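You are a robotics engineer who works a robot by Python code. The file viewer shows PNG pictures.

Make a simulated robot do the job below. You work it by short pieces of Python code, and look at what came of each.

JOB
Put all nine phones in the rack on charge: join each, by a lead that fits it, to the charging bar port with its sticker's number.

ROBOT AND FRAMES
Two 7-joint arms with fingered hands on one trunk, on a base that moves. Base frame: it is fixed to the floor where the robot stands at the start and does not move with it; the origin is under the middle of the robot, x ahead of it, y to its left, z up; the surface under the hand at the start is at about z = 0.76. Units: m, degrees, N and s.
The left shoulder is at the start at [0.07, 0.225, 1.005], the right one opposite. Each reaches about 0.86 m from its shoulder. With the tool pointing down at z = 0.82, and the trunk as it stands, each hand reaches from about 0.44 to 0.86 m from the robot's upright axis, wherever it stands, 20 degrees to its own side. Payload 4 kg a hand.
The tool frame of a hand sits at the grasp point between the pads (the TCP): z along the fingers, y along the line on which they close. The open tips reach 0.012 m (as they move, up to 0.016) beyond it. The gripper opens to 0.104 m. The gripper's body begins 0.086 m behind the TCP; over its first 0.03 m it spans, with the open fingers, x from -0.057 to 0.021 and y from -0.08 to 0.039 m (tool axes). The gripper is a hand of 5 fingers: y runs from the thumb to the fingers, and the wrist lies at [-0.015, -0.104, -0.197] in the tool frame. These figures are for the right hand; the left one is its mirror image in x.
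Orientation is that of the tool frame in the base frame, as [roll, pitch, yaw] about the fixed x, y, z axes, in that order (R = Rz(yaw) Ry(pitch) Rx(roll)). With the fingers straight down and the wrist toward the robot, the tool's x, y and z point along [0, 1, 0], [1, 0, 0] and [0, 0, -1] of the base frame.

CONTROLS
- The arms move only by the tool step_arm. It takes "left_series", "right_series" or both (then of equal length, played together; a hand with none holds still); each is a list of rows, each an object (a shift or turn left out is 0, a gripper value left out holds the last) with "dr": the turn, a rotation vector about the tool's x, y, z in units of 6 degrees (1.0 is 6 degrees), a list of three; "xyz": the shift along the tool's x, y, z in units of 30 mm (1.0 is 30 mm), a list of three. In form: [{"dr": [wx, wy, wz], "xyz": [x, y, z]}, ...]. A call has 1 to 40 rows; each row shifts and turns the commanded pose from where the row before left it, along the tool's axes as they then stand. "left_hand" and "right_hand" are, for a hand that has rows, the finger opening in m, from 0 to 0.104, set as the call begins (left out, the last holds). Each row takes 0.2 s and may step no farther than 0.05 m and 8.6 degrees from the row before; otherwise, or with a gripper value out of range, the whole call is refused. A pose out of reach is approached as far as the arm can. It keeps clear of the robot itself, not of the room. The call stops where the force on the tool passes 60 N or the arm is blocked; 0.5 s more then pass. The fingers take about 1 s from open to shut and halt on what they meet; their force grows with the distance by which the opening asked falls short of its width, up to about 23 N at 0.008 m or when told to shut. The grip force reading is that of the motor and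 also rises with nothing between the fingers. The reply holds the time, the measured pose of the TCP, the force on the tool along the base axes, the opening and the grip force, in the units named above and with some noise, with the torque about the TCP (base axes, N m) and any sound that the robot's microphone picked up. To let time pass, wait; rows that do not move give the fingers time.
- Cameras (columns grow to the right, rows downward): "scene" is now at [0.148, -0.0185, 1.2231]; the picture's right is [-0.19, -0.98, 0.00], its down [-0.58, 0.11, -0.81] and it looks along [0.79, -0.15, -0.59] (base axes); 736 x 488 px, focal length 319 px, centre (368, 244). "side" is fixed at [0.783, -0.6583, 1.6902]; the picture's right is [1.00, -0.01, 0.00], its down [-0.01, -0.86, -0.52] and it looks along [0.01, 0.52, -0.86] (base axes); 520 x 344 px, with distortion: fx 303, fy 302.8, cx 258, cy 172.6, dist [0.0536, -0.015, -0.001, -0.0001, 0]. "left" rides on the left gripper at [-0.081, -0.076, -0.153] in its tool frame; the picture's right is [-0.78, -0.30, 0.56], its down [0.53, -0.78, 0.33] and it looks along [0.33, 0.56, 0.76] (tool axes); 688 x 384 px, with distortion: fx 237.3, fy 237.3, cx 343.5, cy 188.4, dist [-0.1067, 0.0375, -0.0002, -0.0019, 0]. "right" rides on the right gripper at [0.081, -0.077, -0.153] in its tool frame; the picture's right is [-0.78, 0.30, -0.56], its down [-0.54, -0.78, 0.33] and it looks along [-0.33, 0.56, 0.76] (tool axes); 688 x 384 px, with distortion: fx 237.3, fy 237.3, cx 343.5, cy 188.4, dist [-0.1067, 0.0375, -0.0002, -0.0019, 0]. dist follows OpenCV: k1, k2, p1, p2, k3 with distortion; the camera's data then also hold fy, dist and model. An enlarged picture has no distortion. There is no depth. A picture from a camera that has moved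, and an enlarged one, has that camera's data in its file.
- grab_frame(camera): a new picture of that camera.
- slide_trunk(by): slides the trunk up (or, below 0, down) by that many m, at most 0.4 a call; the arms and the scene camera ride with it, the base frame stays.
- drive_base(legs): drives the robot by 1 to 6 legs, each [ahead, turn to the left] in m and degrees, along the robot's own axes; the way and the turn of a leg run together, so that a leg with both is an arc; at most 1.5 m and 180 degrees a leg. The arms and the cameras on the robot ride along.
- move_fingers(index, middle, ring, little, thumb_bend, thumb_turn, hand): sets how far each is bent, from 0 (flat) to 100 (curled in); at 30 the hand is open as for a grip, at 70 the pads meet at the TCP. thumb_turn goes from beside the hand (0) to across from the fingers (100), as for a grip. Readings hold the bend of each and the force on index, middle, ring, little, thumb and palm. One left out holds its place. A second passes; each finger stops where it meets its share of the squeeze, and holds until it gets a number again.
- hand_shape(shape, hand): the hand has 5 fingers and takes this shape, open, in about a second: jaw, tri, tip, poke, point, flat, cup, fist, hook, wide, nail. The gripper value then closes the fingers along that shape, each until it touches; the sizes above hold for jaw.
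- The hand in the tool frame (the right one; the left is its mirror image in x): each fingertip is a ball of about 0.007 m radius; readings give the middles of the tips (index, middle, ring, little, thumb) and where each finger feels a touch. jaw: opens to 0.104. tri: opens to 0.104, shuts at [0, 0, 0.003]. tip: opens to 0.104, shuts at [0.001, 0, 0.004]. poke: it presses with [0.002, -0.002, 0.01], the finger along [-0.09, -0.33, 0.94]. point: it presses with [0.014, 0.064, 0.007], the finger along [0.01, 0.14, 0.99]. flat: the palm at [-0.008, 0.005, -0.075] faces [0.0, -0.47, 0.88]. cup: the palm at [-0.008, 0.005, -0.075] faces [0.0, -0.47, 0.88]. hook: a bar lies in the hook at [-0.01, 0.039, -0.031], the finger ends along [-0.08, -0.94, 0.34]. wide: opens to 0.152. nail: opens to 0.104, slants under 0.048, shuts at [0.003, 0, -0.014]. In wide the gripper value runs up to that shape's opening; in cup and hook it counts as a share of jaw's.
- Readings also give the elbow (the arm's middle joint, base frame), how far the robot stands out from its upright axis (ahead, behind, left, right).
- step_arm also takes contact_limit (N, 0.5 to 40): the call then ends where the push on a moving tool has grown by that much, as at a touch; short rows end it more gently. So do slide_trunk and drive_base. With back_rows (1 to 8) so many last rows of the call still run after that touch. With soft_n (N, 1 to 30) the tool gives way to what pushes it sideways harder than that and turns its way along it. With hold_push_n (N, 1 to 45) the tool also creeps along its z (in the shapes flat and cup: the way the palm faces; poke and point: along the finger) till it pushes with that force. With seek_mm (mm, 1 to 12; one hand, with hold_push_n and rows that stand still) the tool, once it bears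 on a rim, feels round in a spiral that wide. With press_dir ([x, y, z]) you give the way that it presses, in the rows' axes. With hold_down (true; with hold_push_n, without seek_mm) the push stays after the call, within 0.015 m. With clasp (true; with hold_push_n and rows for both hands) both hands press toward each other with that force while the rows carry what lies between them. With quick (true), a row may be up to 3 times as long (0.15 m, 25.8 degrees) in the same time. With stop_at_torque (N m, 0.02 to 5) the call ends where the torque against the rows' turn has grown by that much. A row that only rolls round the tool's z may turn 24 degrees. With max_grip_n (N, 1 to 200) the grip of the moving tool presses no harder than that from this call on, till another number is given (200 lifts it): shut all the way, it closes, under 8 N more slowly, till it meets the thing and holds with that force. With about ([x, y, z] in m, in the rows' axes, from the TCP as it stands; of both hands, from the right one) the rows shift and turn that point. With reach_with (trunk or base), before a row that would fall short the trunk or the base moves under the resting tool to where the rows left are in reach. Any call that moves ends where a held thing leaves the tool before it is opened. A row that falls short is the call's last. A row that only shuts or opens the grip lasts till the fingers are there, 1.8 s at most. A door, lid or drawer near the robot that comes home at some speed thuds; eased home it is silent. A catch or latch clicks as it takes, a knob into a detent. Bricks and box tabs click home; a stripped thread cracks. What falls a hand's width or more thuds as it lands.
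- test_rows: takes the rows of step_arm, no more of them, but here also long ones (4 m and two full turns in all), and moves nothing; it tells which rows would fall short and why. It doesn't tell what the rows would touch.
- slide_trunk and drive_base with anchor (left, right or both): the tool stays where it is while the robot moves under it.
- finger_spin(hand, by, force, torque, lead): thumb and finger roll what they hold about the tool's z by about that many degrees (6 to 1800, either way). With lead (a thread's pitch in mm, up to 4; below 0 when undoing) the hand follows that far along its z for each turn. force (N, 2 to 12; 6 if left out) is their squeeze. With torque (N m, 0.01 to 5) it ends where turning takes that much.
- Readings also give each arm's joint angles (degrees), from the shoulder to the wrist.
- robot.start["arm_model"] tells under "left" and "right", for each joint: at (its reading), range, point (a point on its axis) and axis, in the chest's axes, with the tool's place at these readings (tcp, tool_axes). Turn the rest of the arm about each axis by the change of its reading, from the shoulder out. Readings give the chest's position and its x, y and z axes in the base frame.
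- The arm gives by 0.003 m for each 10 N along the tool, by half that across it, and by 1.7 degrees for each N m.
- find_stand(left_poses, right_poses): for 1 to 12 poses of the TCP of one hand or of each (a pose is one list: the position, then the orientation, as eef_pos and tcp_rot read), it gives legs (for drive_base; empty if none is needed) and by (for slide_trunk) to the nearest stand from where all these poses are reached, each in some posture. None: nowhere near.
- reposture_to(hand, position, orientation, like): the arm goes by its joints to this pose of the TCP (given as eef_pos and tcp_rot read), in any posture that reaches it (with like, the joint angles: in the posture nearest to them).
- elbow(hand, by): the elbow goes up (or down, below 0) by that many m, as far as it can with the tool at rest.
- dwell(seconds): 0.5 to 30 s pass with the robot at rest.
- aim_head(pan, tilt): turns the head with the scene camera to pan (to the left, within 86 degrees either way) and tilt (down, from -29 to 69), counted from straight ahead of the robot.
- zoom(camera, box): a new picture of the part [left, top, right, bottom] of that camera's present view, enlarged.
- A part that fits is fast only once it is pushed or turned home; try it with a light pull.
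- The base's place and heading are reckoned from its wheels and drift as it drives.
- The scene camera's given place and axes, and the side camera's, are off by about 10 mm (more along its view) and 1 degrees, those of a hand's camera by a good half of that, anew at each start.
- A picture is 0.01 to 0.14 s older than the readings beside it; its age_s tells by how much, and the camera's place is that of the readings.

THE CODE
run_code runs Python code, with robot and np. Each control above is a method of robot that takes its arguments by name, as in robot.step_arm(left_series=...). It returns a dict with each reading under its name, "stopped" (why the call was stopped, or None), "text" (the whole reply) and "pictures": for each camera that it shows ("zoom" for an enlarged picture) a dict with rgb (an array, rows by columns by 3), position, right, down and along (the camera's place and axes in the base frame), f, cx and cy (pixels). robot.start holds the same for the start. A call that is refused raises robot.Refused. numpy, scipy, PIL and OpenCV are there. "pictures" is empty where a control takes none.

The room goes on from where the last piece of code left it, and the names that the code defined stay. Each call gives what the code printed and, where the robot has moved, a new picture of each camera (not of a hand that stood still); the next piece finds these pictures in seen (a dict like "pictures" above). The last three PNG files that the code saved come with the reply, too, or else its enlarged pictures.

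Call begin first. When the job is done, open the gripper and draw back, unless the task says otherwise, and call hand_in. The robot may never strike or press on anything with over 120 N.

Request:
begin()

```text
The code runs in /workdir/runs/start0.
time_s: 0.0
left_eef_pos: [0.5457, 0.1756, 0.9845]
left_tcp_rot: [179.9, 0.0, 90.1]
left_ft_force: [0.1, 0.4, 0.2]
left_moment: [0.01, -0.01, 0.0]
left_finger_gap: 0.1035
left_grip_force: 0.1
left_shape: jaw
left_bend: [30.0, 30.0, 30.0, 30.0, 30.0, 97.0]
left_finger forces: [0.0, 0.1, 0.0, 0.1, 0.0, 0.1]
left_fingertips: [[-0.0062, 0.0578, 0.0029], [0.0106, 0.0589, 0.0038], [0.0276, 0.0599, 0.0001], [0.0428, 0.0572, -0.0188], [0.0008, -0.0585, 0.0024]]
left_joint angles: [78.1, 32.6, -39.5, 107.2, 53.9, -115.2, 47.9]
left_elbow: [0.3517, 0.3983, 0.9599]
right_eef_pos: [0.5324, -0.2345, 0.8919]
right_tcp_rot: [-180.0, 0.0, 90.1]
right_ft_force: [-0.2, 0.7, -0.4]
right_moment: [-0.02, 0.02, 0.02]
right_finger_gap: 0.1035
right_grip_force: 0.1
right_shape: jaw
right_bend: [30.0, 30.0, 30.0, 30.0, 30.0, 97.0]
right_finger forces: [0.0, 0.0, 0.0, 0.1, 0.0, 0.1]
right_fingertips: [[0.0059, 0.058, 0.0032], [-0.0105, 0.0596, 0.0037], [-0.0289, 0.0593, -0.0002], [-0.0424, 0.0571, -0.019], [0.0002, -0.0585, 0.002]]
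right_joint angles: [52.0, 32.9, -20.2, 117.1, 39.9, -115.1, 33.9]
right_elbow: [0.302, -0.3988, 0.8471]
trunk travel left (down, up): [-0.5, 0.44]
robot x, y, heading: [0.0007, 0.002, 0.0]
stands out: [0.622, 0.27, 0.471, 0.475]
chest position: [0.0004, 0.001, 1.0046]
chest axes: [[1.0, 0.0, -0.0002], [0.0, 1.0, 0.0], [0.0002, 0.0, 1.0]]
head pan, tilt: [-10.7, 36.2]
at 0 s; pictures: scene, right, left, side
```

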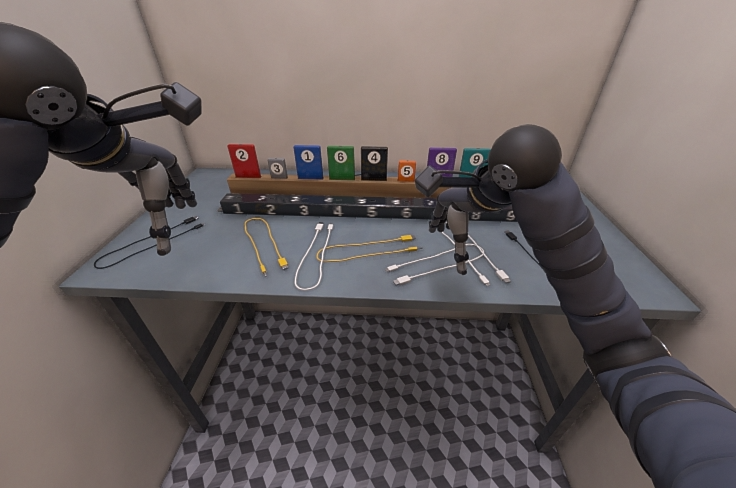

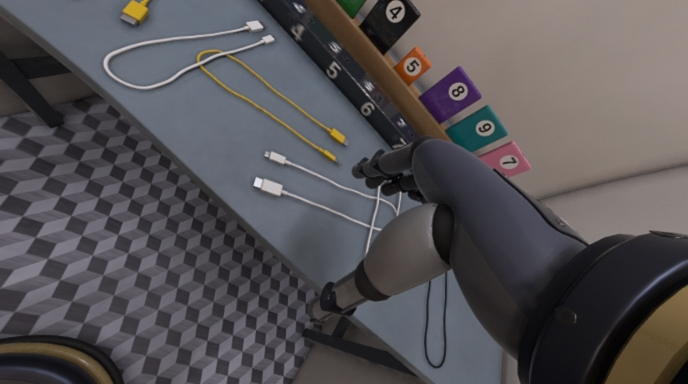

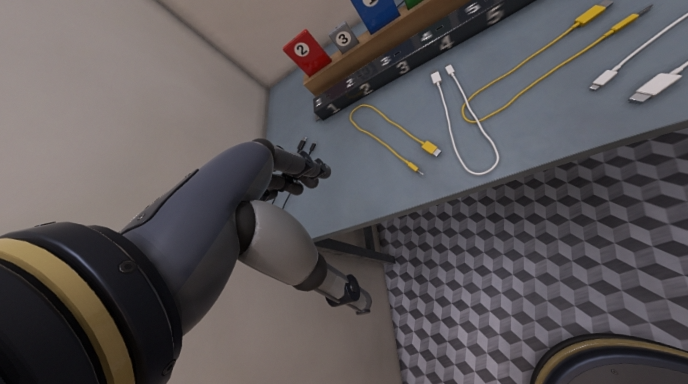

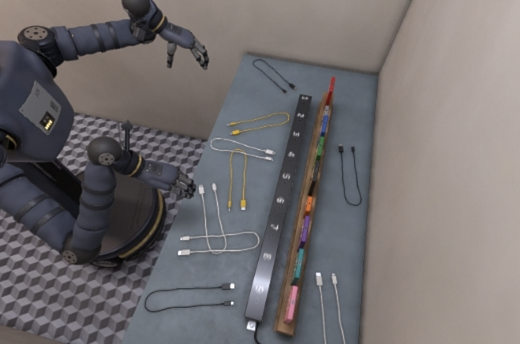

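```python
import json
from PIL import Image
print(robot.start.keys())
print(json.dumps(robot.start["arm_model"], default=lambda o: np.array(o).tolist())[:3000])
for k,v in robot.start['pictures'].items():
    print(k, {a:(b if a!='rgb' else b.shape) for a,b in v.items()})
r=robot.zoom(camera='side', box=[220,50,400,200])
Image.fromarray(r['pictures']['zoom']['rgb']).save('a.png')
print({a:(b if a!='rgb' else b.shape) for a,b in r['pictures']['zoom'].items()})
r=robot.zoom(camera='side', box=[200,190,400,344])
Image.fromarray(r['pictures']['zoom']['rgb']).save('b.png')
r=robot.zoom(camera='scene', box=[210,130,420,270])
Image.fromarray(r['pictures']['zoom']['rgb']).save('c.png')
```

```text
dict_keys(['stopped', 'text', 'time_s', 'left_eef_pos', 'left_tcp_rot', 'left_ft_force', 'left_moment', 'left_finger_gap', 'left_grip_force', 'left_shape', 'left_bend', 'left_finger forces', 'left_fingertips', 'left_joint angles', 'left_elbow', 'right_eef_pos', 'right_tcp_rot', 'right_ft_force', 'right_moment', 'right_finger_gap', 'right_grip_force', 'right_shape', 'right_bend', 'right_finger forces', 'right_fingertips', 'right_joint angles', 'right_elbow', 'trunk travel left (down, up)', 'robot x, y, heading', 'stands out', 'chest position', 'chest axes', 'head pan, tilt', 'pictures', 'arm_model'])
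{"left": {"at": [78.13, 32.59, -39.54, 107.16, 53.91, -115.17, 47.89], "range": [[-66.0, 170.0], [-23.0, 147.0], [-147.0, 147.0], [2.0, 144.0], [-164.0, 164.0], [-115.0, 115.0], [-172.0, 172.0]], "point": [[0.0698, 0.155, 0.0001], [0.0698, 0.225, 0.0001], [0.1515, 0.2783, -0.0171], [0.3518, 0.392, -0.0434], [0.3932, 0.3325, 0.0272], [0.4414, 0.191, 0.1758], [0.4745, 0.191, 0.1319]], "axis": [[0.0, -1.0, 0.0], [0.2056, 0.0, 0.9786], [-0.8246, -0.5386, 0.1732], [0.2756, -0.6497, -0.7084], [-0.2288, 0.6715, -0.7048], [-0.5922, -0.6707, -0.4467], [-0.602, -0.0003, 0.7985]], "slides": [false, false, false, false, false, false, false], "tcp": [0.5459, 0.176, -0.0214], "tool_axes": [[-0.0002, 1.0, 0.0002], [1.0, 0.0002, 0.0002], [0.0002, 0.0002, -1.0]]}, "right": {"at": [51.95, 32.86, -20.2, 117.06, 39.9, -115.07, 33.87], "range": [[-66.0, 170.0], [-23.0, 147.0], [-147.0, 147.0], [2.0, 144.0], [-164.0, 164.0], [-115.0, 115.0], [-172.0, 172.0]], "point": [[0.0698, -0.155, 0.0001], [0.0698, -0.225, 0.0001], [0.1353, -0.2787, -0.0512], [0.3027, -0.3982, -0.1582], [0.3553, -0.3552, -0.0833], [0.4281, -0.2487, 0.0834], [0.4612, -0.2487, 0.0395]], "axis": [[0.0, -1.0, 0.0], [-0.6162, 0.0, -0.7876], [0.6616, -0.5426, -0.5176], [-0.1883, -0.7884, 0.5857], [0.3453, 0.5051, 0.791], [0.4453, -0.8301, 0.3357], [0.602, 0.0, -0.7985]], "slides": [false, false, false, false, false, false, false], "tcp": [0.5326, -0.2337, -0.1138], "tool_axes": [[-0.0003, 1.0, -0.0002], [1.0, 0.0003, 0.0002], [0.0002, -0.0002, -1.0]]}}
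scene {'position': array([ 0.148 , -0.0185,  1.2231]), 'right': array([-0.1861, -0.9825,  0.    ]), 'down': array([-0.5798,  0.1098, -0.8073]), 'along': array([ 0.7932, -0.1503, -0.5901]), 'f': 318.7, 'cx': 368.0, 'cy': 244.0, 'age_s': 0.034, 'rgb': (488, 736, 3)}
right {'position': array([ 0.4555, -0.152 ,  1.043 ]), 'right': array([ 0.2963, -0.776 ,  0.5568]), 'down': array([-0.7776, -0.5344, -0.3311]), 'along': array([ 0.5546, -0.3349, -0.7617]), 'f': 237.3, 'cx': 343.5, 'cy': 188.4, 'fy': 237.3, 'dist': array([-0.1067,  0.0375, -0.0002, -0.0019,  0.    ]), 'model': 'radial', 'age_s': 0.026, 'rgb': (384, 688, 3)}
left {'position': array([0.4717, 0.0947, 1.1359]), 'right': array([-0.2953, -0.7753, -0.5584]), 'down': array([-0.7757,  0.5358, -0.3337]), 'along': array([ 0.5578,  0.3346, -0.7595]), 'f': 237.3, 'cx': 343.5, 'cy': 188.4, 'fy': 237.3, 'dist': array([-0.1067,  0.0375, -0.0002, -0.0019,  0.    ]), 'model': 'radial', 'age_s': 0.051, 'rgb': (384, 688, 3)}
side {'position': array([ 0.783 , -0.6583,  1.6902]), 'right': array([ 0.9999, -0.0104,  0.    ]), 'down': array([-0.0089, -0.8561, -0.5167]), 'along': array([ 0.0054,  0.5166, -0.8562]), 'f': 303.0, 'cx': 258.0, 'cy': 172.6, 'fy': 302.8, 'dist': array([ 0.0536, -0.015 , -0.001 , -0.0001,  0.    ]), 'model': 'radial', 'age_s': 0.103, 'rgb': (344, 520, 3)}
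{'position': array([ 0.783 , -0.6583,  1.6902]), 'right': array([ 0.9999, -0.0104,  0.    ]), 'down': array([-0.0089, -0.8561, -0.5167]), 'along': array([ 0.0054,  0.5166, -0.8562]), 'f': 705.9, 'cx': 140.5, 'cy': 282.7, 'age_s': 0.103, 'rgb': (347, 520, 3)}
at 0 s; pictures: a.png, b.png, c.png
```

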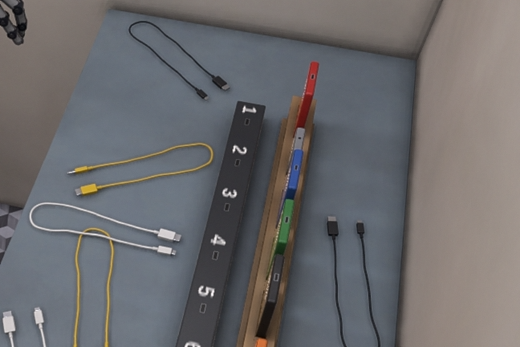

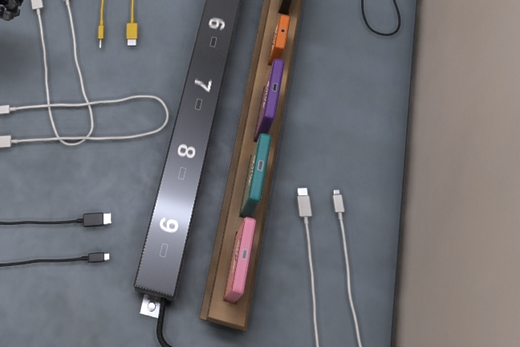

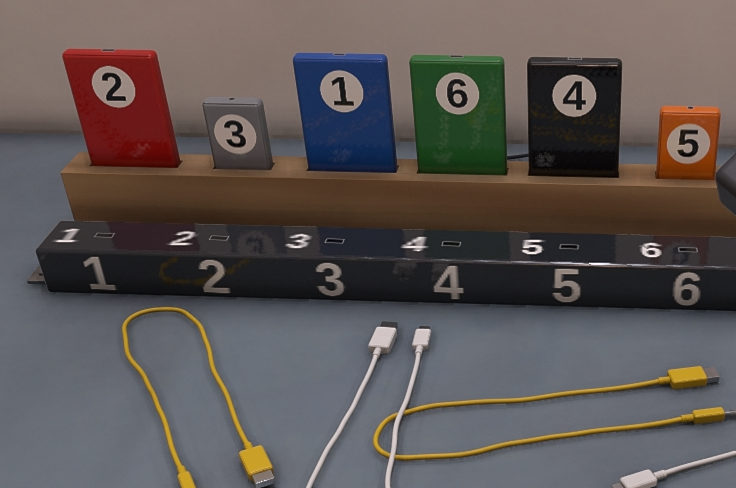

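```python
def Z(cam, box, name=None):
    r=robot.zoom(camera=cam, box=[float(b) for b in box])
    p=r['pictures']['zoom']
    if name: Image.fromarray(p['rgb']).save(name)
    return p
def mont(ims, name, cols=2):
    ims=[i['rgb'] if isinstance(i,dict) else i for i in ims]
    h=max(i.shape[0] for i in ims); w=max(i.shape[1] for i in ims)
    rows=(len(ims)+cols-1)//cols
    M=np.zeros((rows*h,cols*w,3),np.uint8)
    for k,i in enumerate(ims):
        M[(k//cols)*h:(k//cols)*h+i.shape[0],(k%cols)*w:(k%cols)*w+i.shape[1]]=i
    Image.fromarray(M).save(name)
mont([Z('scene',[220,135,340,215]),Z('scene',[320,135,440,215]),Z('scene',[240,205,360,285]),Z('scene',[370,215,490,295])],'a.png')
mont([Z('side',[290,65,376,122]),Z('side',[280,115,366,172]),Z('side',[270,165,356,222]),Z('side',[260,215,346,272]),Z('side',[250,265,336,322]),Z('side',[170,180,256,237])],'b.png')
```

```text
at 0 s; pictures: a.png, b.png
```

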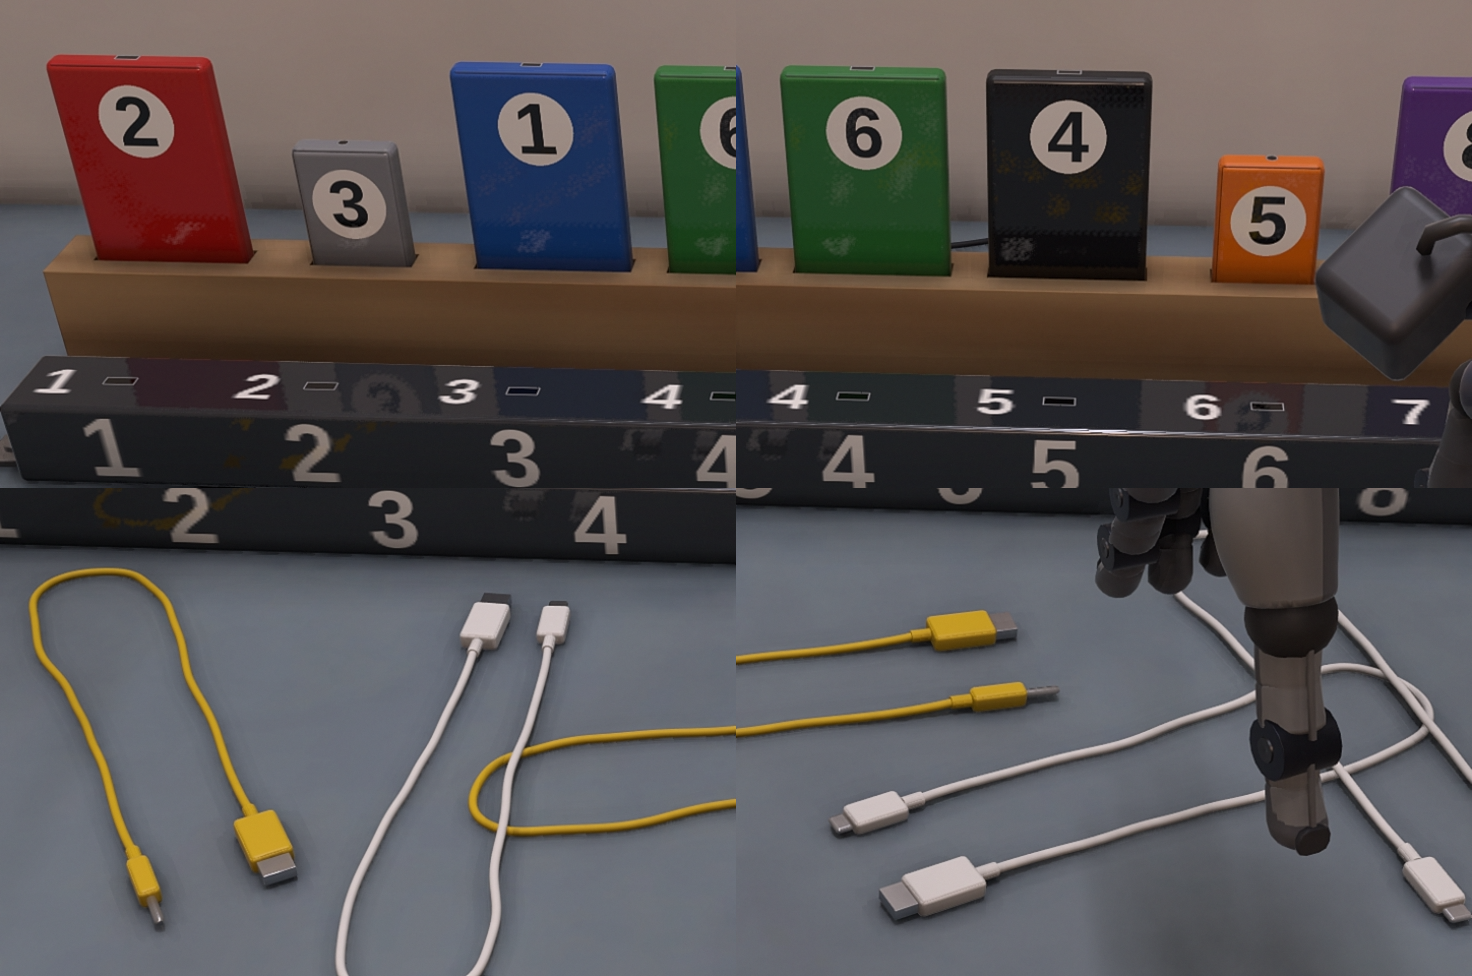

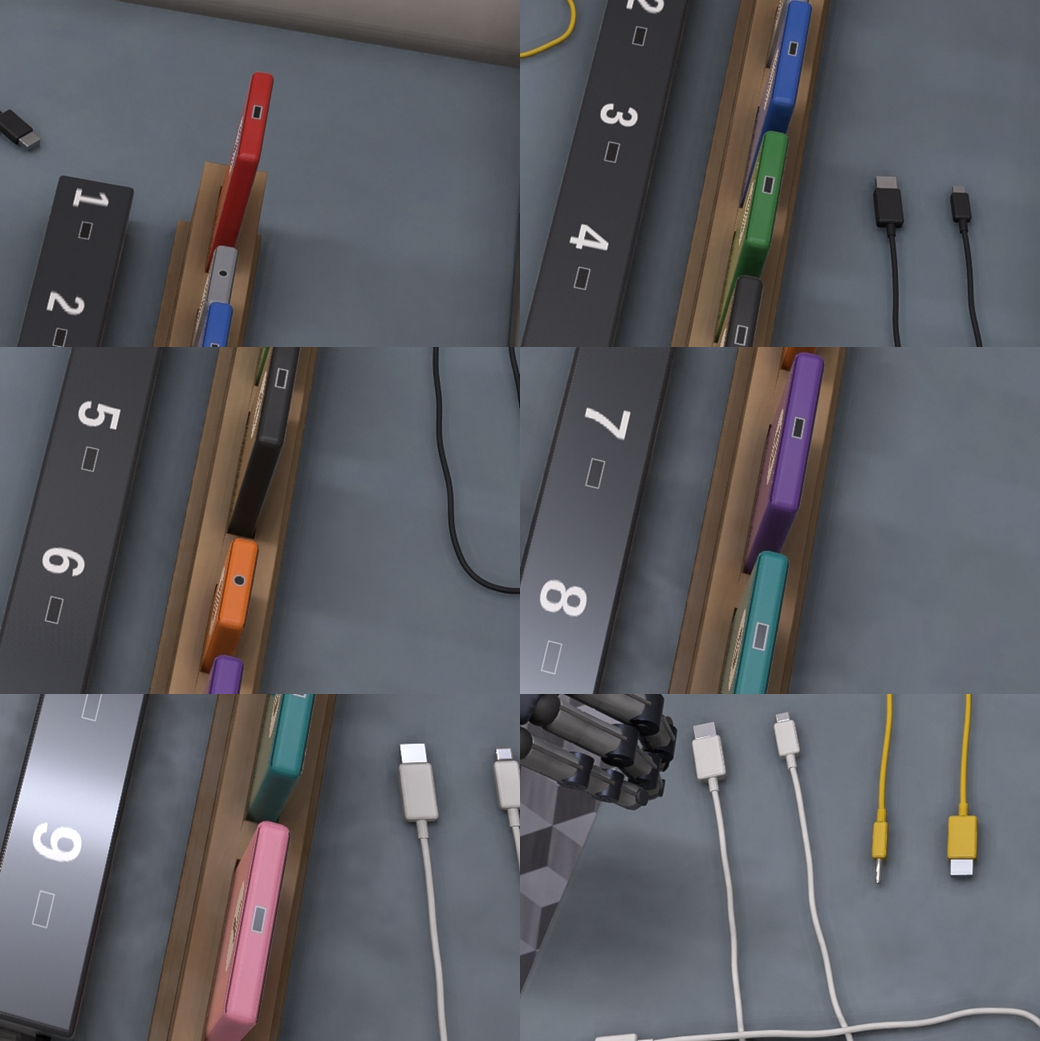

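```python
lib = r'''
import numpy as np, cv2, time, json
from PIL import Image, ImageDraw
from scipy.spatial.transform import Rotation as Rot
np.set_printoptions(precision=4, suppress=True, linewidth=160)
def unit(v):
    v=np.array(v,float); return v/np.linalg.norm(v)
def camR(p):
    R=np.stack([p['right'],p['down'],p['along']],1).astype(float)
    u,s,vt=np.linalg.svd(R); return u@vt
def pix2n(p,uv):
    uv=np.array(uv,float)
    fx=p['f']; fy=p.get('fy',fx)
    if p.get('dist') is not None:
        K=np.array([[fx,0,p['cx']],[0,fy,p['cy']],[0,0,1]])
        n=cv2.undistortPointsIter(uv.reshape(-1,1,2),K,np.array(p['dist'],float),None,None,(3,50,1e-9)).reshape(uv.shape)
        return n
    return (uv-np.array([p['cx'],p['cy']]))/np.array([fx,fy])
def ray(p,uv):
    n=pix2n(p,uv); d=camR(p)@np.array([n[0],n[1],1.0]); return np.array(p['position'],float), d/np.linalg.norm(d)
def proj(p,X):
    X=np.array(X,float); c=(X-np.array(p['position']))@camR(p)
    x=c[...,0]/c[...,2]; y=c[...,1]/c[...,2]
    if p.get('dist') is not None:
        k1,k2,p1,p2,k3=p['dist']; r2=x*x+y*y; k=1+k1*r2+k2*r2**2+k3*r2**3
        x,y=x*k+2*p1*x*y+p2*(r2+2*x*x), y*k+p1*(r2+2*y*y)+2*p2*x*y
    return np.stack([x*p['f']+p['cx'], y*p.get('fy',p['f'])+p['cy']],-1)
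def onz(p,uv,z):
    o,d=ray(p,uv); return o+d*(z-o[2])/d[2]
def onplane(p,uv,P,n):
    o,d=ray(p,uv); return o+d*np.dot(np.array(P)-o,n)/np.dot(d,n)
def tri(rays):
    A=np.zeros((3,3)); b=np.zeros(3)
    for o,d in rays:
        M=np.eye(3)-np.outer(d,d); A+=M; b+=M@o
    X=np.linalg.solve(A,b)
    return X,[float(np.linalg.norm(np.cross(X-o,d))) for o,d in rays]
def rpy2R(r): return Rot.from_euler('xyz',r,degrees=True).as_matrix()
def R2rpy(R): return Rot.from_matrix(R).as_euler('xyz',degrees=True)
def rv(axis,deg): return Rot.from_rotvec(unit(axis)*np.radians(deg)).as_matrix()
def ang(Ra,Rb): return float(np.degrees(Rot.from_matrix(Ra.T@Rb).magnitude()))
'''
open('lib0.py','w').write(lib); exec(lib)
S=robot.start['pictures']; sc=S['scene']; sd=S['side']
pairs={'tableFL':((60,288),(247,53)),'bar1':((240,197),(304,103)),'red':((240.5,144.5),(332,83.5)),'orange':((407,161),(309.5,203)),'green':((340,146),(321,145.5)),'bar5':((372,200.5),(284.5,183))}
for k,(a,b) in pairs.items():
    print(k,tri([ray(sc,a),ray(sd,b)]))
for k,uv in {'tFL':(247,53),'tBL':(378,74),'tF2':(126,343),'tB2':(360,343),'blackL':(290,88),'blackB':(341,148),'whiteB':(319,278),'blackR':(228,286)}.items():
    print(k,onz(sd,uv,0.76))
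for k,uv in {'tFL':(60,288),'tFR':(700,311),'tBL':(193,168)}.items():
    print(k,onz(sc,uv,0.76))
```

```text
tableFL (array([0.7442, 0.5312, 0.7638]), [0.010795675591596332, 0.010795675591596441])
bar1 (array([0.9698, 0.1792, 0.8184]), [0.0016841661155993714, 0.0016841661155995503])
red (array([1.0517, 0.1616, 0.9323]), [0.00063085969910344, 0.0006308596991032588])
orange (array([ 0.9376, -0.2785,  0.895 ]), [0.004046810290452661, 0.004046810290452598])
green (array([ 0.9837, -0.1029,  0.9323]), [0.0022271163930330236, 0.0022271163930330574])
bar5 (array([ 0.8768, -0.17  ,  0.8188]), [0.003230538763306978, 0.0032305387633068893])
tFL [0.7445 0.5538 0.76  ]
tBL [1.3208 0.4029 0.76  ]
tF2 [ 0.4358 -0.6183  0.76  ]
tB2 [ 1.0527 -0.6259  0.76  ]
blackL [0.9304 0.3252 0.76  ]
blackB [1.1015 0.0076 0.76  ]
whiteB [ 0.9647 -0.4618  0.76  ]
blackR [ 0.6976 -0.4816  0.76  ]
tFL [0.7375 0.5191 0.76  ]
tFR [ 0.439  -0.7199  0.76  ]
tBL [1.3519 0.4044 0.76  ]
at 0 s; pictures: none, as the robot has not moved
```

```python
ims=[]
for pan,tilt in [(55,35),(-80,35),(-15,68),(-15,25)]:
    r=robot.aim_head(pan=pan,tilt=tilt)
    if 'scene' not in r['pictures']: r=robot.grab_frame(camera='scene')
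    ims.append(r['pictures']['scene'])
    print({a:b for a,b in ims[-1].items() if a!='rgb'})
look=ims
mont(ims,'a.png')
print(r['text'])
```

```text
{'position': array([0.1076, 0.0823, 1.225 ]), 'right': array([ 0.82  , -0.5724, -0.0001]), 'down': array([-0.3291, -0.4712, -0.8183]), 'along': array([ 0.4683,  0.6711, -0.5748]), 'f': 318.7, 'cx': 368.0, 'cy': 244.0, 'age_s': 0.02}
{'position': array([ 0.0675, -0.0989,  1.225 ]), 'right': array([-0.9849, -0.1729,  0.0002]), 'down': array([-0.0995,  0.566 , -0.8184]), 'along': array([ 0.1414, -0.8061, -0.5747]), 'f': 318.7, 'cx': 368.0, 'cy': 244.0, 'age_s': 0.045}
{'position': array([ 0.1106, -0.0161,  1.1769]), 'right': array([-0.258 , -0.9662,  0.    ]), 'down': array([-0.8957,  0.2391, -0.3748]), 'along': array([ 0.3621, -0.0967, -0.9271]), 'f': 318.7, 'cx': 368.0, 'cy': 244.0, 'age_s': 0.031}
{'position': array([ 0.1524, -0.0273,  1.2431]), 'right': array([-0.2578, -0.9662,  0.    ]), 'down': array([-0.4087,  0.109 , -0.9061]), 'along': array([ 0.8755, -0.2337, -0.423 ]), 'f': 318.7, 'cx': 368.0, 'cy': 244.0, 'age_s': 0.024}
taken
at 8 s; pictures: scene, side, a.png
```

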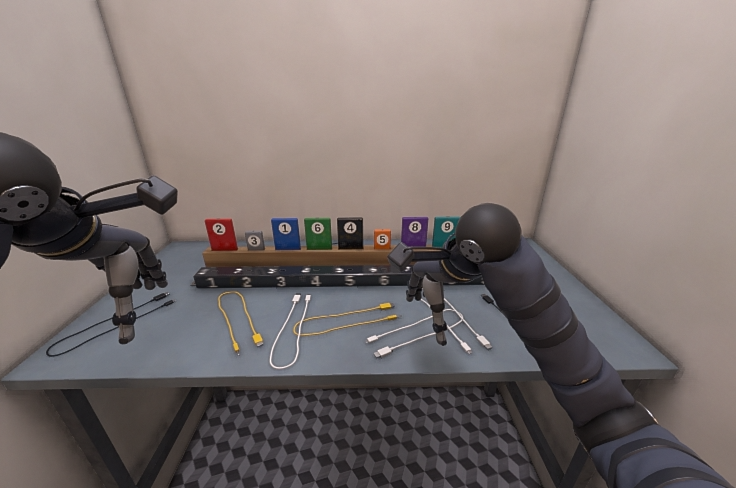

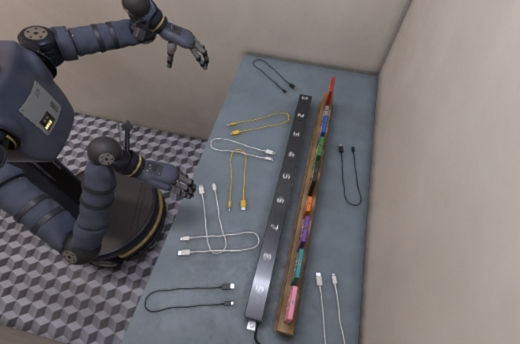

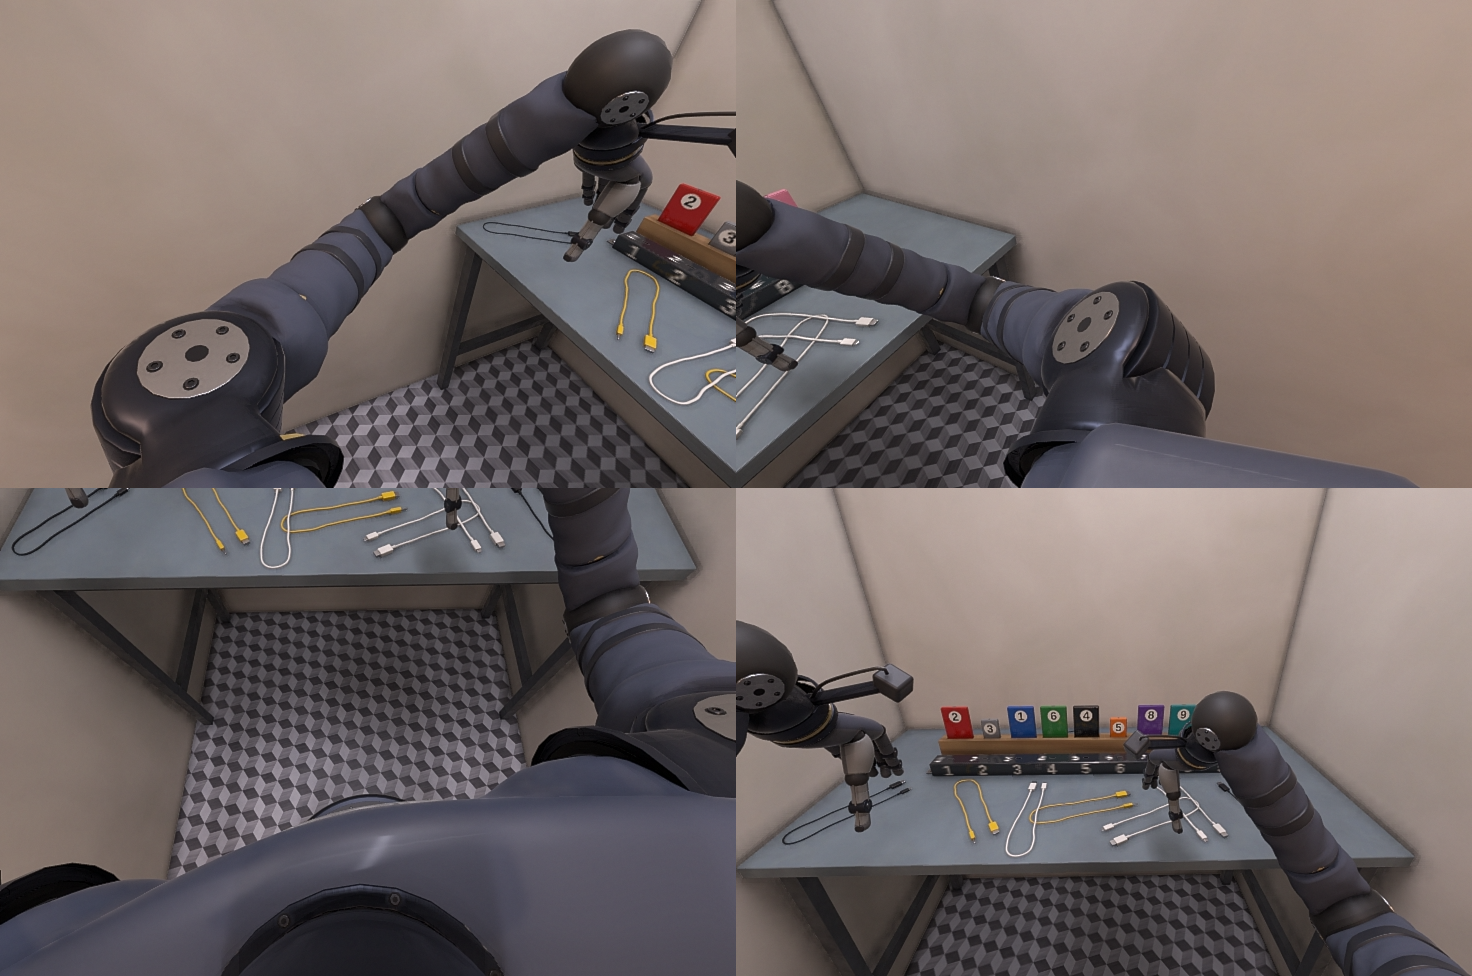

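```python
th=np.radians(-15); U=np.array([np.cos(th),np.sin(th),0]); V=np.array([-np.sin(th),np.cos(th),0])
def uv_(X): return np.array([X@U,X@V,X[2]])
p=look[2]
for k,uv in {'wallL1':(168,388),'wallL2':(205,230),'back':(350,122),'wallR':(527,290),'wallR2':(505,160),'legL':(208,236),'legR':(510,220)}.items(): print(k,uv_(onz(p,uv,0)))
p=look[3]
for k,uv in {'FL':(2,381),'FR':(678,370),'BL':(165,242),'BR':(532,241)}.items(): print(k,uv_(onz(p,uv,0.76)))
lib1=r'''
AM=robot.start['arm_model']
def fk_chest(h,q):
    m=AM[h]; R=np.eye(3); t=np.zeros(3); pts=[]; axs=[]
    for i in range(7):
        p=np.array(m['point'][i]); a=unit(m['axis'][i])
        pts.append(R@p+t); axs.append(R@a)
        d=np.radians(q[i]-m['at'][i]); K=np.array([[0,-a[2],a[1]],[a[2],0,-a[0]],[-a[1],a[0],0]])
        Ri=np.eye(3)+np.sin(d)*K+(1-np.cos(d))*K@K
        t=R@(p-Ri@p)+t; R=R@Ri
    return R@np.array(m['tcp'])+t, R@np.array(m['tool_axes']).T, np.array(pts), np.array(axs)
def fk(h,q,ch):
    c,Rc=ch; p,R,pts,axs=fk_chest(h,q); return Rc@p+c, Rc@R, pts@Rc.T+c, axs@Rc.T
def ik(h,P,R,ch,q0,it=80):
    rg=np.array(AM[h]['range']); q=np.array(q0,float)
    for _ in range(it):
        p,Rr,pts,axs=fk(h,q,ch)
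        e=np.r_[P-p,0.3*Rot.from_matrix(R@Rr.T).as_rotvec()]
        if np.linalg.norm(e)<2e-4: break
        J=np.vstack([np.cross(axs,p-pts).T,0.3*axs.T])
        for _2 in range(3):
            dq=J.T@np.linalg.solve(J@J.T+1e-3*np.eye(6),e)
            bad=((q<=rg[:,0]+1e-6)&(dq<0))|((q>=rg[:,1]-1e-6)&(dq>0))
            if not bad.any(): break
            J[:,bad]=0
        dq=np.degrees(dq); dq*=min(1,20/max(1e-9,np.abs(dq).max()))
        q=np.clip(q+dq,rg[:,0],rg[:,1])
    return q,np.linalg.norm(e)
def margin(h,q):
    rg=np.array(AM[h]['range']); return float(np.minimum(q-rg[:,0],rg[:,1]-q).min())
def ik_all(h,P,R,ch,n=16,seed=0):
    rng=np.random.default_rng(seed); rg=np.array(AM[h]['range']); out=[]
    for i in range(n):
        q0=np.array(AM[h]['at']) if i==0 else rng.uniform(rg[:,0]*0.6,rg[:,1]*0.7)
        q,e=ik(h,P,R,ch,q0)
        if e<1e-3: out.append(q)
    return sorted(out,key=lambda q:-margin(h,q))
'''
open('lib1.py','w').write(lib1); exec(lib1)
for h in ['left','right']:
    print(fk_chest(h,np.zeros(7)))
# hand shapes
for s in ['nail','tip','tri']:
    r=robot.hand_shape(shape=s,hand='right'); print(s,r['right_fingertips'],r['right_bend'],r['right_finger_gap'])
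print(r['text'])
```

```text
wallL1 [ 0.0631  0.6866 -0.    ]
wallL2 [0.6474 0.6745 0.    ]
back [1.2068 0.0989 0.    ]
wallR [ 0.4006 -0.5851  0.    ]
wallR2 [ 0.9913 -0.5969  0.    ]
legL [0.6209 0.6573 0.    ]
legR [ 0.6937 -0.5698  0.    ]
FL [0.5842 0.6963 0.76  ]
FR [ 0.6118 -0.588   0.76  ]
BL [1.2055 0.7515 0.76  ]
BR [ 1.2158 -0.5857  0.76  ]
(array([ 0.0347,  0.2099, -0.8602]), array([[ 0.0001,  0.7988, -0.6017],
       [ 1.    , -0.0001,  0.    ],
       [-0.    , -0.6017, -0.7988]]), array([[ 0.0698,  0.155 ,  0.0001],
       [ 0.0698,  0.225 ,  0.0001],
       [ 0.0698,  0.2249, -0.099 ],
       [ 0.0898,  0.225 , -0.3299],
       [ 0.0698,  0.2249, -0.4291],
       [ 0.0699,  0.2249, -0.6399],
       [ 0.0699,  0.2249, -0.6949]]), array([[ 0.    , -1.    ,  0.    ],
       [ 1.    ,  0.    ,  0.0001],
       [-0.0001,  0.    ,  1.    ],
       [-0.    , -1.    ,  0.    ],
       [-0.0002,  0.0001,  1.    ],
       [ 0.0001, -1.    ,  0.    ],
       [-0.0002,  0.    ,  1.    ]]))
(array([ 0.0348, -0.21  , -0.8602]), array([[ 0.0001,  0.7988, -0.6016],
       [ 1.    , -0.0001,  0.0001],
       [ 0.    , -0.6016, -0.7988]]), array([[ 0.0698, -0.155 ,  0.0001],
       [ 0.0698, -0.225 ,  0.0001],
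       [ 0.0698, -0.225 , -0.0989],
       [ 0.0899, -0.225 , -0.3299],
       [ 0.07  , -0.225 , -0.429 ],
       [ 0.07  , -0.225 , -0.6398],
       [ 0.07  , -0.225 , -0.6948]]), array([[ 0.    , -1.    ,  0.    ],
       [-1.    ,  0.    , -0.0002],
       [ 0.0002, -0.    , -1.    ],
       [-0.0001, -1.    , -0.    ],
       [ 0.0003, -0.    , -1.    ],
       [-0.    , -1.    , -0.    ],
       [ 0.0003,  0.    , -1.    ]]))
nail [[0.0007, 0.0567, 0.0035], [-0.009, -0.004, -0.0459], [-0.0249, -0.0073, -0.0522], [-0.0364, -0.0085, -0.0553], [0.0002, -0.0585, 0.002]] [31.0, 92.0, 93.0, 92.0, 30.0, 97.0] 0.1026
tip [[0.0011, 0.0582, 0.0017], [-0.0092, -0.0037, -0.0472], [-0.0248, -0.0066, -0.056], [-0.0358, -0.0074, -0.0612], [-0.0004, -0.0601, 0.0028]] [30.0, 93.0, 95.0, 96.0, 30.0, 97.0] 0.1039
tri [[0.0076, 0.0586, 0.0028], [-0.0076, 0.0534, 0.0046], [-0.0248, -0.0066, -0.056], [-0.0358, -0.0074, -0.0612], [-0.0003, -0.0594, 0.0021]] [31.0, 34.0, 95.0, 96.0, 30.0, 97.0] 0.0995
time_s: 10.3
left_eef_pos: [0.5458, 0.1756, 0.9845]
left_tcp_rot: [179.9, 0.0, 90.1]
left_ft_force: [0.0, -0.2, 0.1]
left_moment: [0.04, 0.03, 0.04]
left_finger_gap: 0.1035
left_grip_force: 0.0
left_shape: jaw
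left_bend: [30.0, 30.0, 30.0, 30.0, 30.0, 97.0]
left_finger forces: [0.0, 0.0, 0.0, 0.1, 0.1, 0.1]
left_fingertips: [[-0.0062, 0.0578, 0.0029], [0.0106, 0.0589, 0.0038], [0.0276, 0.0599, 0.0001], [0.0428, 0.0572, -0.0188], [0.0008, -0.0585, 0.0024]]
left_joint angles: [78.1, 32.6, -39.5, 107.2, 53.9, -115.2, 47.9]
left_elbow: [0.3517, 0.3983, 0.9599]
right_eef_pos: [0.5324, -0.2345, 0.8918]
right_tcp_rot: [-180.0, 0.0, 90.1]
right_ft_force: [-0.9, 0.9, -0.2]
right_moment: [0.01, 0.01, 0.0]
right_finger_gap: 0.0995
right_grip_force: 0.1
right_shape: tri
right_bend: [31.0, 34.0, 95.0, 96.0, 30.0, 97.0]
right_finger forces: [0.1, 0.1, 0.0, 0.0, 0.0, 0.0]
right_fingertips: [[0.0076, 0.0586, 0.0028], [-0.0076, 0.0534, 0.0046], [-0.0248, -0.0066, -0.056], [-0.0358, -0.0074, -0.0612], [-0.0003, -0.0594, 0.0021]]
right_joint angles: [52.0, 32.9, -20.2, 117.1, 39.9, -115.1, 33.9]
right_elbow: [0.302, -0.3988, 0.8471]
trunk travel left (down, up): [-0.5, 0.44]
robot x, y, heading: [0.0007, 0.002, 0.0]
stands out: [0.622, 0.27, 0.471, 0.475]
chest position: [0.0004, 0.001, 1.0046]
chest axes: [[1.0, 0.0, -0.0002], [0.0, 1.0, 0.0], [0.0002, 0.0, 1.0]]
head pan, tilt: [-14.9, 25.0]
at 10 s; pictures: scene, right, side
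```

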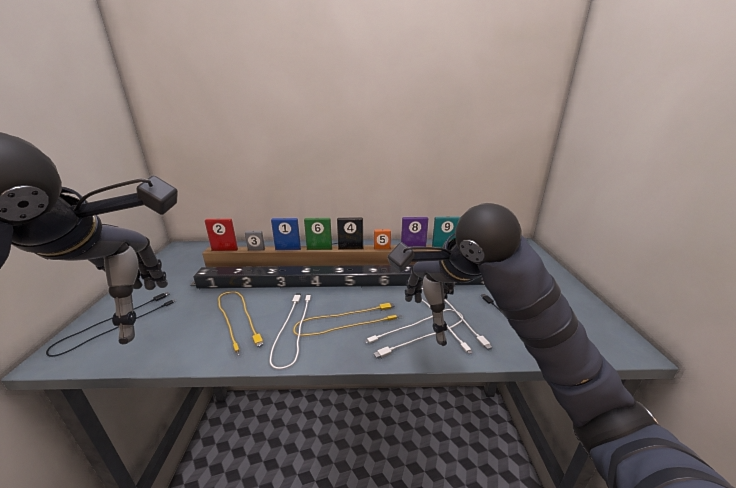

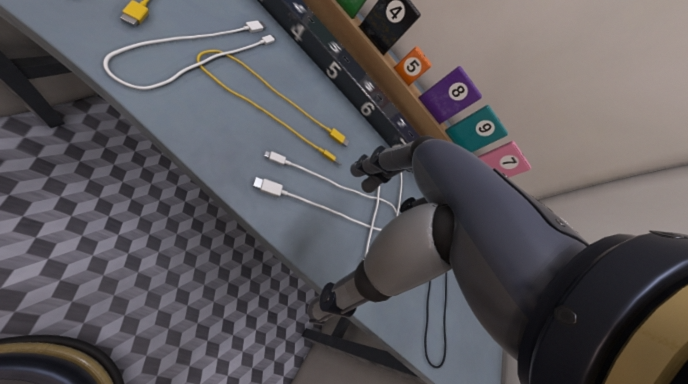

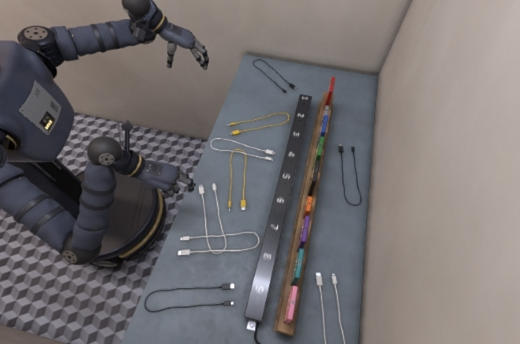

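```python
lib2=r'''
th=np.radians(-15); U=np.array([np.cos(th),np.sin(th),0]); V=np.array([-np.sin(th),np.cos(th),0]); ZZ=np.array([0,0,1.])
def uv_(X): X=np.array(X); return np.array([X@U,X@V,X[2]])
def W(u,v,z): return u*U+v*V+z*ZZ
def toolR(h,opt,d,n,a):
    a=np.radians(a); s=-1 if (h=='right')==(opt=='A') else 1
    d=unit(d); n=unit(n-d*np.dot(n,d))
    x=s*(np.cos(a)*d+np.sin(a)*n); z=np.sin(a)*d-np.cos(a)*n
    return np.stack([x,np.cross(z,x),z],1)
def hd(deg): return np.cos(np.radians(deg))*U+np.sin(np.radians(deg))*V
'''
open('lib2.py','w').write(lib2); exec(lib2)
pl={'bL_A':((290,84),(295,87.5)),'bL_C':((283,90),(287,93)),'yL_B':((235,123.5),(229,124.5)),'yL_A':((238,132),(231,133.5)),'wM_A':((267,151),(274,152.5)),'wM_C':((267,157.5),(272,158.7)),
'yM_B':((230.3,202),(230,210)),'yM_A':((243.3,201),(243.2,209)),'w1_A':((201.7,192),(200.7,185)),'w1_C':((214.5,190),(213.5,183)),'w2_C':((188,237.5),(181,238.3)),'w2_A':((188,252.5),(178,253)),
'bR_A':((224,286),(234,286)),'bR_C':((226,303),(234,303)),'bB_A':((341,152),(340.7,144)),'bB_C':((353,151),(353,146)),'wB_A':((319.5,283),(318,272)),'wB_C':((335.5,282),(334,273))}
PL={}
for k,(a,b) in pl.items():
    A=uv_(onz(sd,a,0.764));B=uv_(onz(sd,b,0.764)); c=0.6*A+0.4*B; an=np.degrees(np.arctan2(B[1]-A[1],B[0]-A[0])); PL[k]=(c,an); print(k,c,round(an))
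Rc=rv(ZZ,-15)
t0=time.time()
for ub,zc in [(0.22,1.2),(0.3,1.25)]:
    ch=(W(ub,0,zc),Rc); print('stand',ub,zc)
    def best(h,P,R):
        s=[q for q in ik_all(h,P,R,ch,n=8) if -0.5<uv_(fk(h,q,ch)[2][3])[1]<0.6]
        return round(margin(h,s[0])) if s else None
    for v in [0.42,0.24,0.06,-0.12,-0.3]:
        print(' port v',v,{h[0]+o:(best(h,W(0.891,v,0.84),toolR(h,o,-ZZ,-U,30)),best(h,W(0.974,v,0.95),toolR(h,o,-ZZ,-U,30))) for h in ['left','right'] for o in 'AB'})
    for k,(c,an) in PL.items():
        if k.endswith('A'): print(' ',k,{h[0]+o:best(h,W(*c),toolR(h,o,hd(an),ZZ,30)) for h in ['left','right'] for o in 'AB'})
print(time.time()-t0)
```

```text
bL_A [0.8202 0.568  0.764 ] -32
bL_C [0.7966 0.5266 0.764 ] -33
yL_B [0.6348 0.3007 0.764 ] -153
yL_A [0.6571 0.2615 0.764 ] -150
wM_A [0.8075 0.2076 0.764 ] 0
wM_C [0.8112 0.179  0.764 ] -2
yM_B [ 0.7291 -0.0386  0.764 ] -75
yM_A [ 0.7706 -0.0242  0.764 ] -75
w1_A [ 0.6149 -0.0053  0.764 ] 117
w1_C [0.655  0.0131 0.764 ] 116
w2_C [ 0.6256 -0.1812  0.764 ] -159
w2_A [ 0.6396 -0.226   0.764 ] -163
bR_A [ 0.7991 -0.2853  0.764 ] 14
bR_C [ 0.8159 -0.3275  0.764 ] 14
bB_A [1.0614 0.2856 0.764 ] 98
bB_C [1.1049 0.2956 0.764 ] 95
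wB_A [ 1.0507 -0.199   0.764 ] 106
wB_C [ 1.0958 -0.1866  0.764 ] 106
stand 0.22 1.2
 port v 0.42 {'lA': (38, 41), 'lB': (53, 37), 'rA': (None, None), 'rB': (None, None)}
 port v 0.24 {'lA': (20, 30), 'lB': (62, 61), 'rA': (None, None), 'rB': (5, None)}
 port v 0.06 {'lA': (13, 14), 'lB': (56, 51), 'rA': (None, None), 'rB': (38, 34)}
 port v -0.12 {'lA': (None, None), 'lB': (29, 25), 'rA': (17, 13), 'rB': (60, 57)}
 port v -0.3 {'lA': (None, None), 'lB': (None, None), 'rA': (23, 35), 'rB': (67, 60)}
  bL_A {'lA': None, 'lB': 62, 'rA': None, 'rB': None}
  yL_A {'lA': 6, 'lB': 40, 'rA': None, 'rB': None}
  wM_A {'lA': 63, 'lB': 22, 'rA': 12, 'rB': None}
  yM_A {'lA': 21, 'lB': 42, 'rA': 29, 'rB': None}
  w1_A {'lA': 4, 'lB': 4, 'rA': 26, 'rB': 34}
  w2_A {'lA': None, 'lB': 13, 'rA': 3, 'rB': 12}
  bR_A {'lA': None, 'lB': None, 'rA': 50, 'rB': 37}
  bB_A {'lA': None, 'lB': None, 'rA': None, 'rB': None}
  wB_A {'lA': None, 'lB': None, 'rA': None, 'rB': None}
stand 0.3 1.25
 port v 0.42 {'lA': (30, 43), 'lB': (66, 62), 'rA': (None, None), 'rB': (None, None)}
 port v 0.24 {'lA': (14, 26), 'lB': (54, 58), 'rA': (None, None), 'rB': (11, 9)}
 port v 0.06 {'lA': (11, 17), 'lB': (51, 55), 'rA': (2, 0), 'rB': (41, 40)}
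 port v -0.12 {'lA': (None, None), 'lB': (33, 32), 'rA': (15, 15), 'rB': (50, 54)}
 port v -0.3 {'lA': (None, None), 'lB': (None, None), 'rA': (20, 32), 'rB': (59, 63)}
  bL_A {'lA': None, 'lB': 70, 'rA': None, 'rB': None}
  yL_A {'lA': 12, 'lB': 46, 'rA': None, 'rB': None}
  wM_A {'lA': 53, 'lB': 24, 'rA': 17, 'rB': None}
  yM_A {'lA': 27, 'lB': 42, 'rA': 27, 'rB': None}
  w1_A {'lA': 5, 'lB': 10, 'rA': 31, 'rB': 31}
  w2_A {'lA': None, 'lB': 17, 'rA': 2, 'rB': 18}
  bR_A {'lA': None, 'lB': None, 'rA': 61, 'rB': 39}
  bB_A {'lA': None, 'lB': None, 'rA': None, 'rB': None}
  wB_A {'lA': None, 'lB': None, 'rA': None, 'rB': None}
34.08618140220642
at 10 s; pictures: none, as the robot has not moved
```

```python
lib3=r'''
ST=dict(robot.start)
def upd(r):
    for k,v in r.items():
        if k!='pictures': ST[k]=v
    return r
def call(name,**kw): return upd(getattr(robot,name)(**kw))
def chest(r=None):
    r=r or ST; A=np.array(r['chest axes'],float).T; u,s,vt=np.linalg.svd(A); return np.array(r['chest position'],float),u@vt
def pose(h,r=None):
    r=r or ST; return np.array(r[h+'_eef_pos'],float), rpy2R(r[h+'_tcp_rot'])
def qj(h): return np.array(ST[h+'_joint angles'],float)
def Z(cam, box, name=None):
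    r=robot.zoom(camera=cam, box=[float(b) for b in box]); p=r['pictures']['zoom']
    if name: Image.fromarray(p['rgb']).save(name)
    return p
def G(cam): return robot.grab_frame(camera=cam)['pictures'][cam]
def mont(ims, name, cols=2):
    ims=[i['rgb'] if isinstance(i,dict) else i for i in ims]
    h=max(i.shape[0] for i in ims); w=max(i.shape[1] for i in ims)
    rows=(len(ims)+cols-1)//cols
    M=np.zeros((rows*h,min(cols,len(ims))*w,3),np.uint8)
    for k,i in enumerate(ims):
        M[(k//cols)*h:(k//cols)*h+i.shape[0],(k%cols)*w:(k%cols)*w+i.shape[1]]=i
    Image.fromarray(M).save(name)
'''
open('lib3.py','w').write(lib3); exec(lib3)
r=call('hand_shape',shape='nail',hand='right'); r=call('hand_shape',shape='nail',hand='left')
r=call('slide_trunk',by=0.2); print(r['stopped'])
r=call('drive_base',legs=[[0,-3],[0.285,0],[0,-12]]); print(r['text'])
r=call('aim_head',pan=0,tilt=50)
print(r['pictures'].keys())
```

```text
None
time_s: 18.9
left_eef_pos: [0.8582, 0.0146, 1.1835]
left_tcp_rot: [-180.0, 0.1, 75.1]
left_ft_force: [0.2, 0.7, 0.4]
left_moment: [-0.02, -0.02, 0.0]
left_finger_gap: 0.1038
left_grip_force: 0.1
left_shape: nail
left_bend: [30.0, 93.0, 95.0, 96.0, 30.0, 97.0]
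left_finger forces: [0.0, 0.0, 0.0, 0.0, 0.0, 0.1]
left_fingertips: [[-0.0009, 0.0579, 0.0024], [0.0096, -0.0038, -0.0469], [0.0243, -0.0074, -0.055], [0.0366, -0.0084, -0.0606], [0.0, -0.0589, 0.0027]]
left_joint angles: [78.1, 32.5, -39.4, 107.1, 53.8, -115.4, 47.8]
left_elbow: [0.7261, 0.2703, 1.1595]
right_eef_pos: [0.7399, -0.3788, 1.0912]
right_tcp_rot: [180.0, 0.0, 75.0]
right_ft_force: [0.0, 0.1, 0.0]
right_moment: [-0.01, 0.01, 0.03]
right_finger_gap: 0.104
right_grip_force: 0.1
right_shape: nail
right_bend: [30.0, 93.0, 95.0, 96.0, 30.0, 97.0]
right_finger forces: [0.1, 0.0, 0.0, 0.1, 0.0, 0.1]
right_fingertips: [[-0.0004, 0.0584, 0.002], [-0.008, -0.0035, -0.0478], [-0.0248, -0.0066, -0.056], [-0.0365, -0.0074, -0.0621], [-0.0003, -0.0598, 0.0025]]
right_joint angles: [52.1, 32.9, -20.2, 117.0, 40.0, -115.2, 33.9]
right_elbow: [0.4733, -0.477, 1.0446]
trunk travel left (down, up): [-0.699, 0.241]
robot x, y, heading: [0.2846, -0.0183, -15.3]
stands out: [0.614, 0.27, 0.47, 0.474]
chest position: [0.2849, -0.0153, 1.2043]
chest axes: [[0.9661, -0.2582, -0.0001], [0.2582, 0.9661, -0.0004], [0.0002, 0.0003, 1.0]]
head pan, tilt: [-14.9, 25.0]
dict_keys([])
at 20 s; pictures: scene, right, left, side
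```

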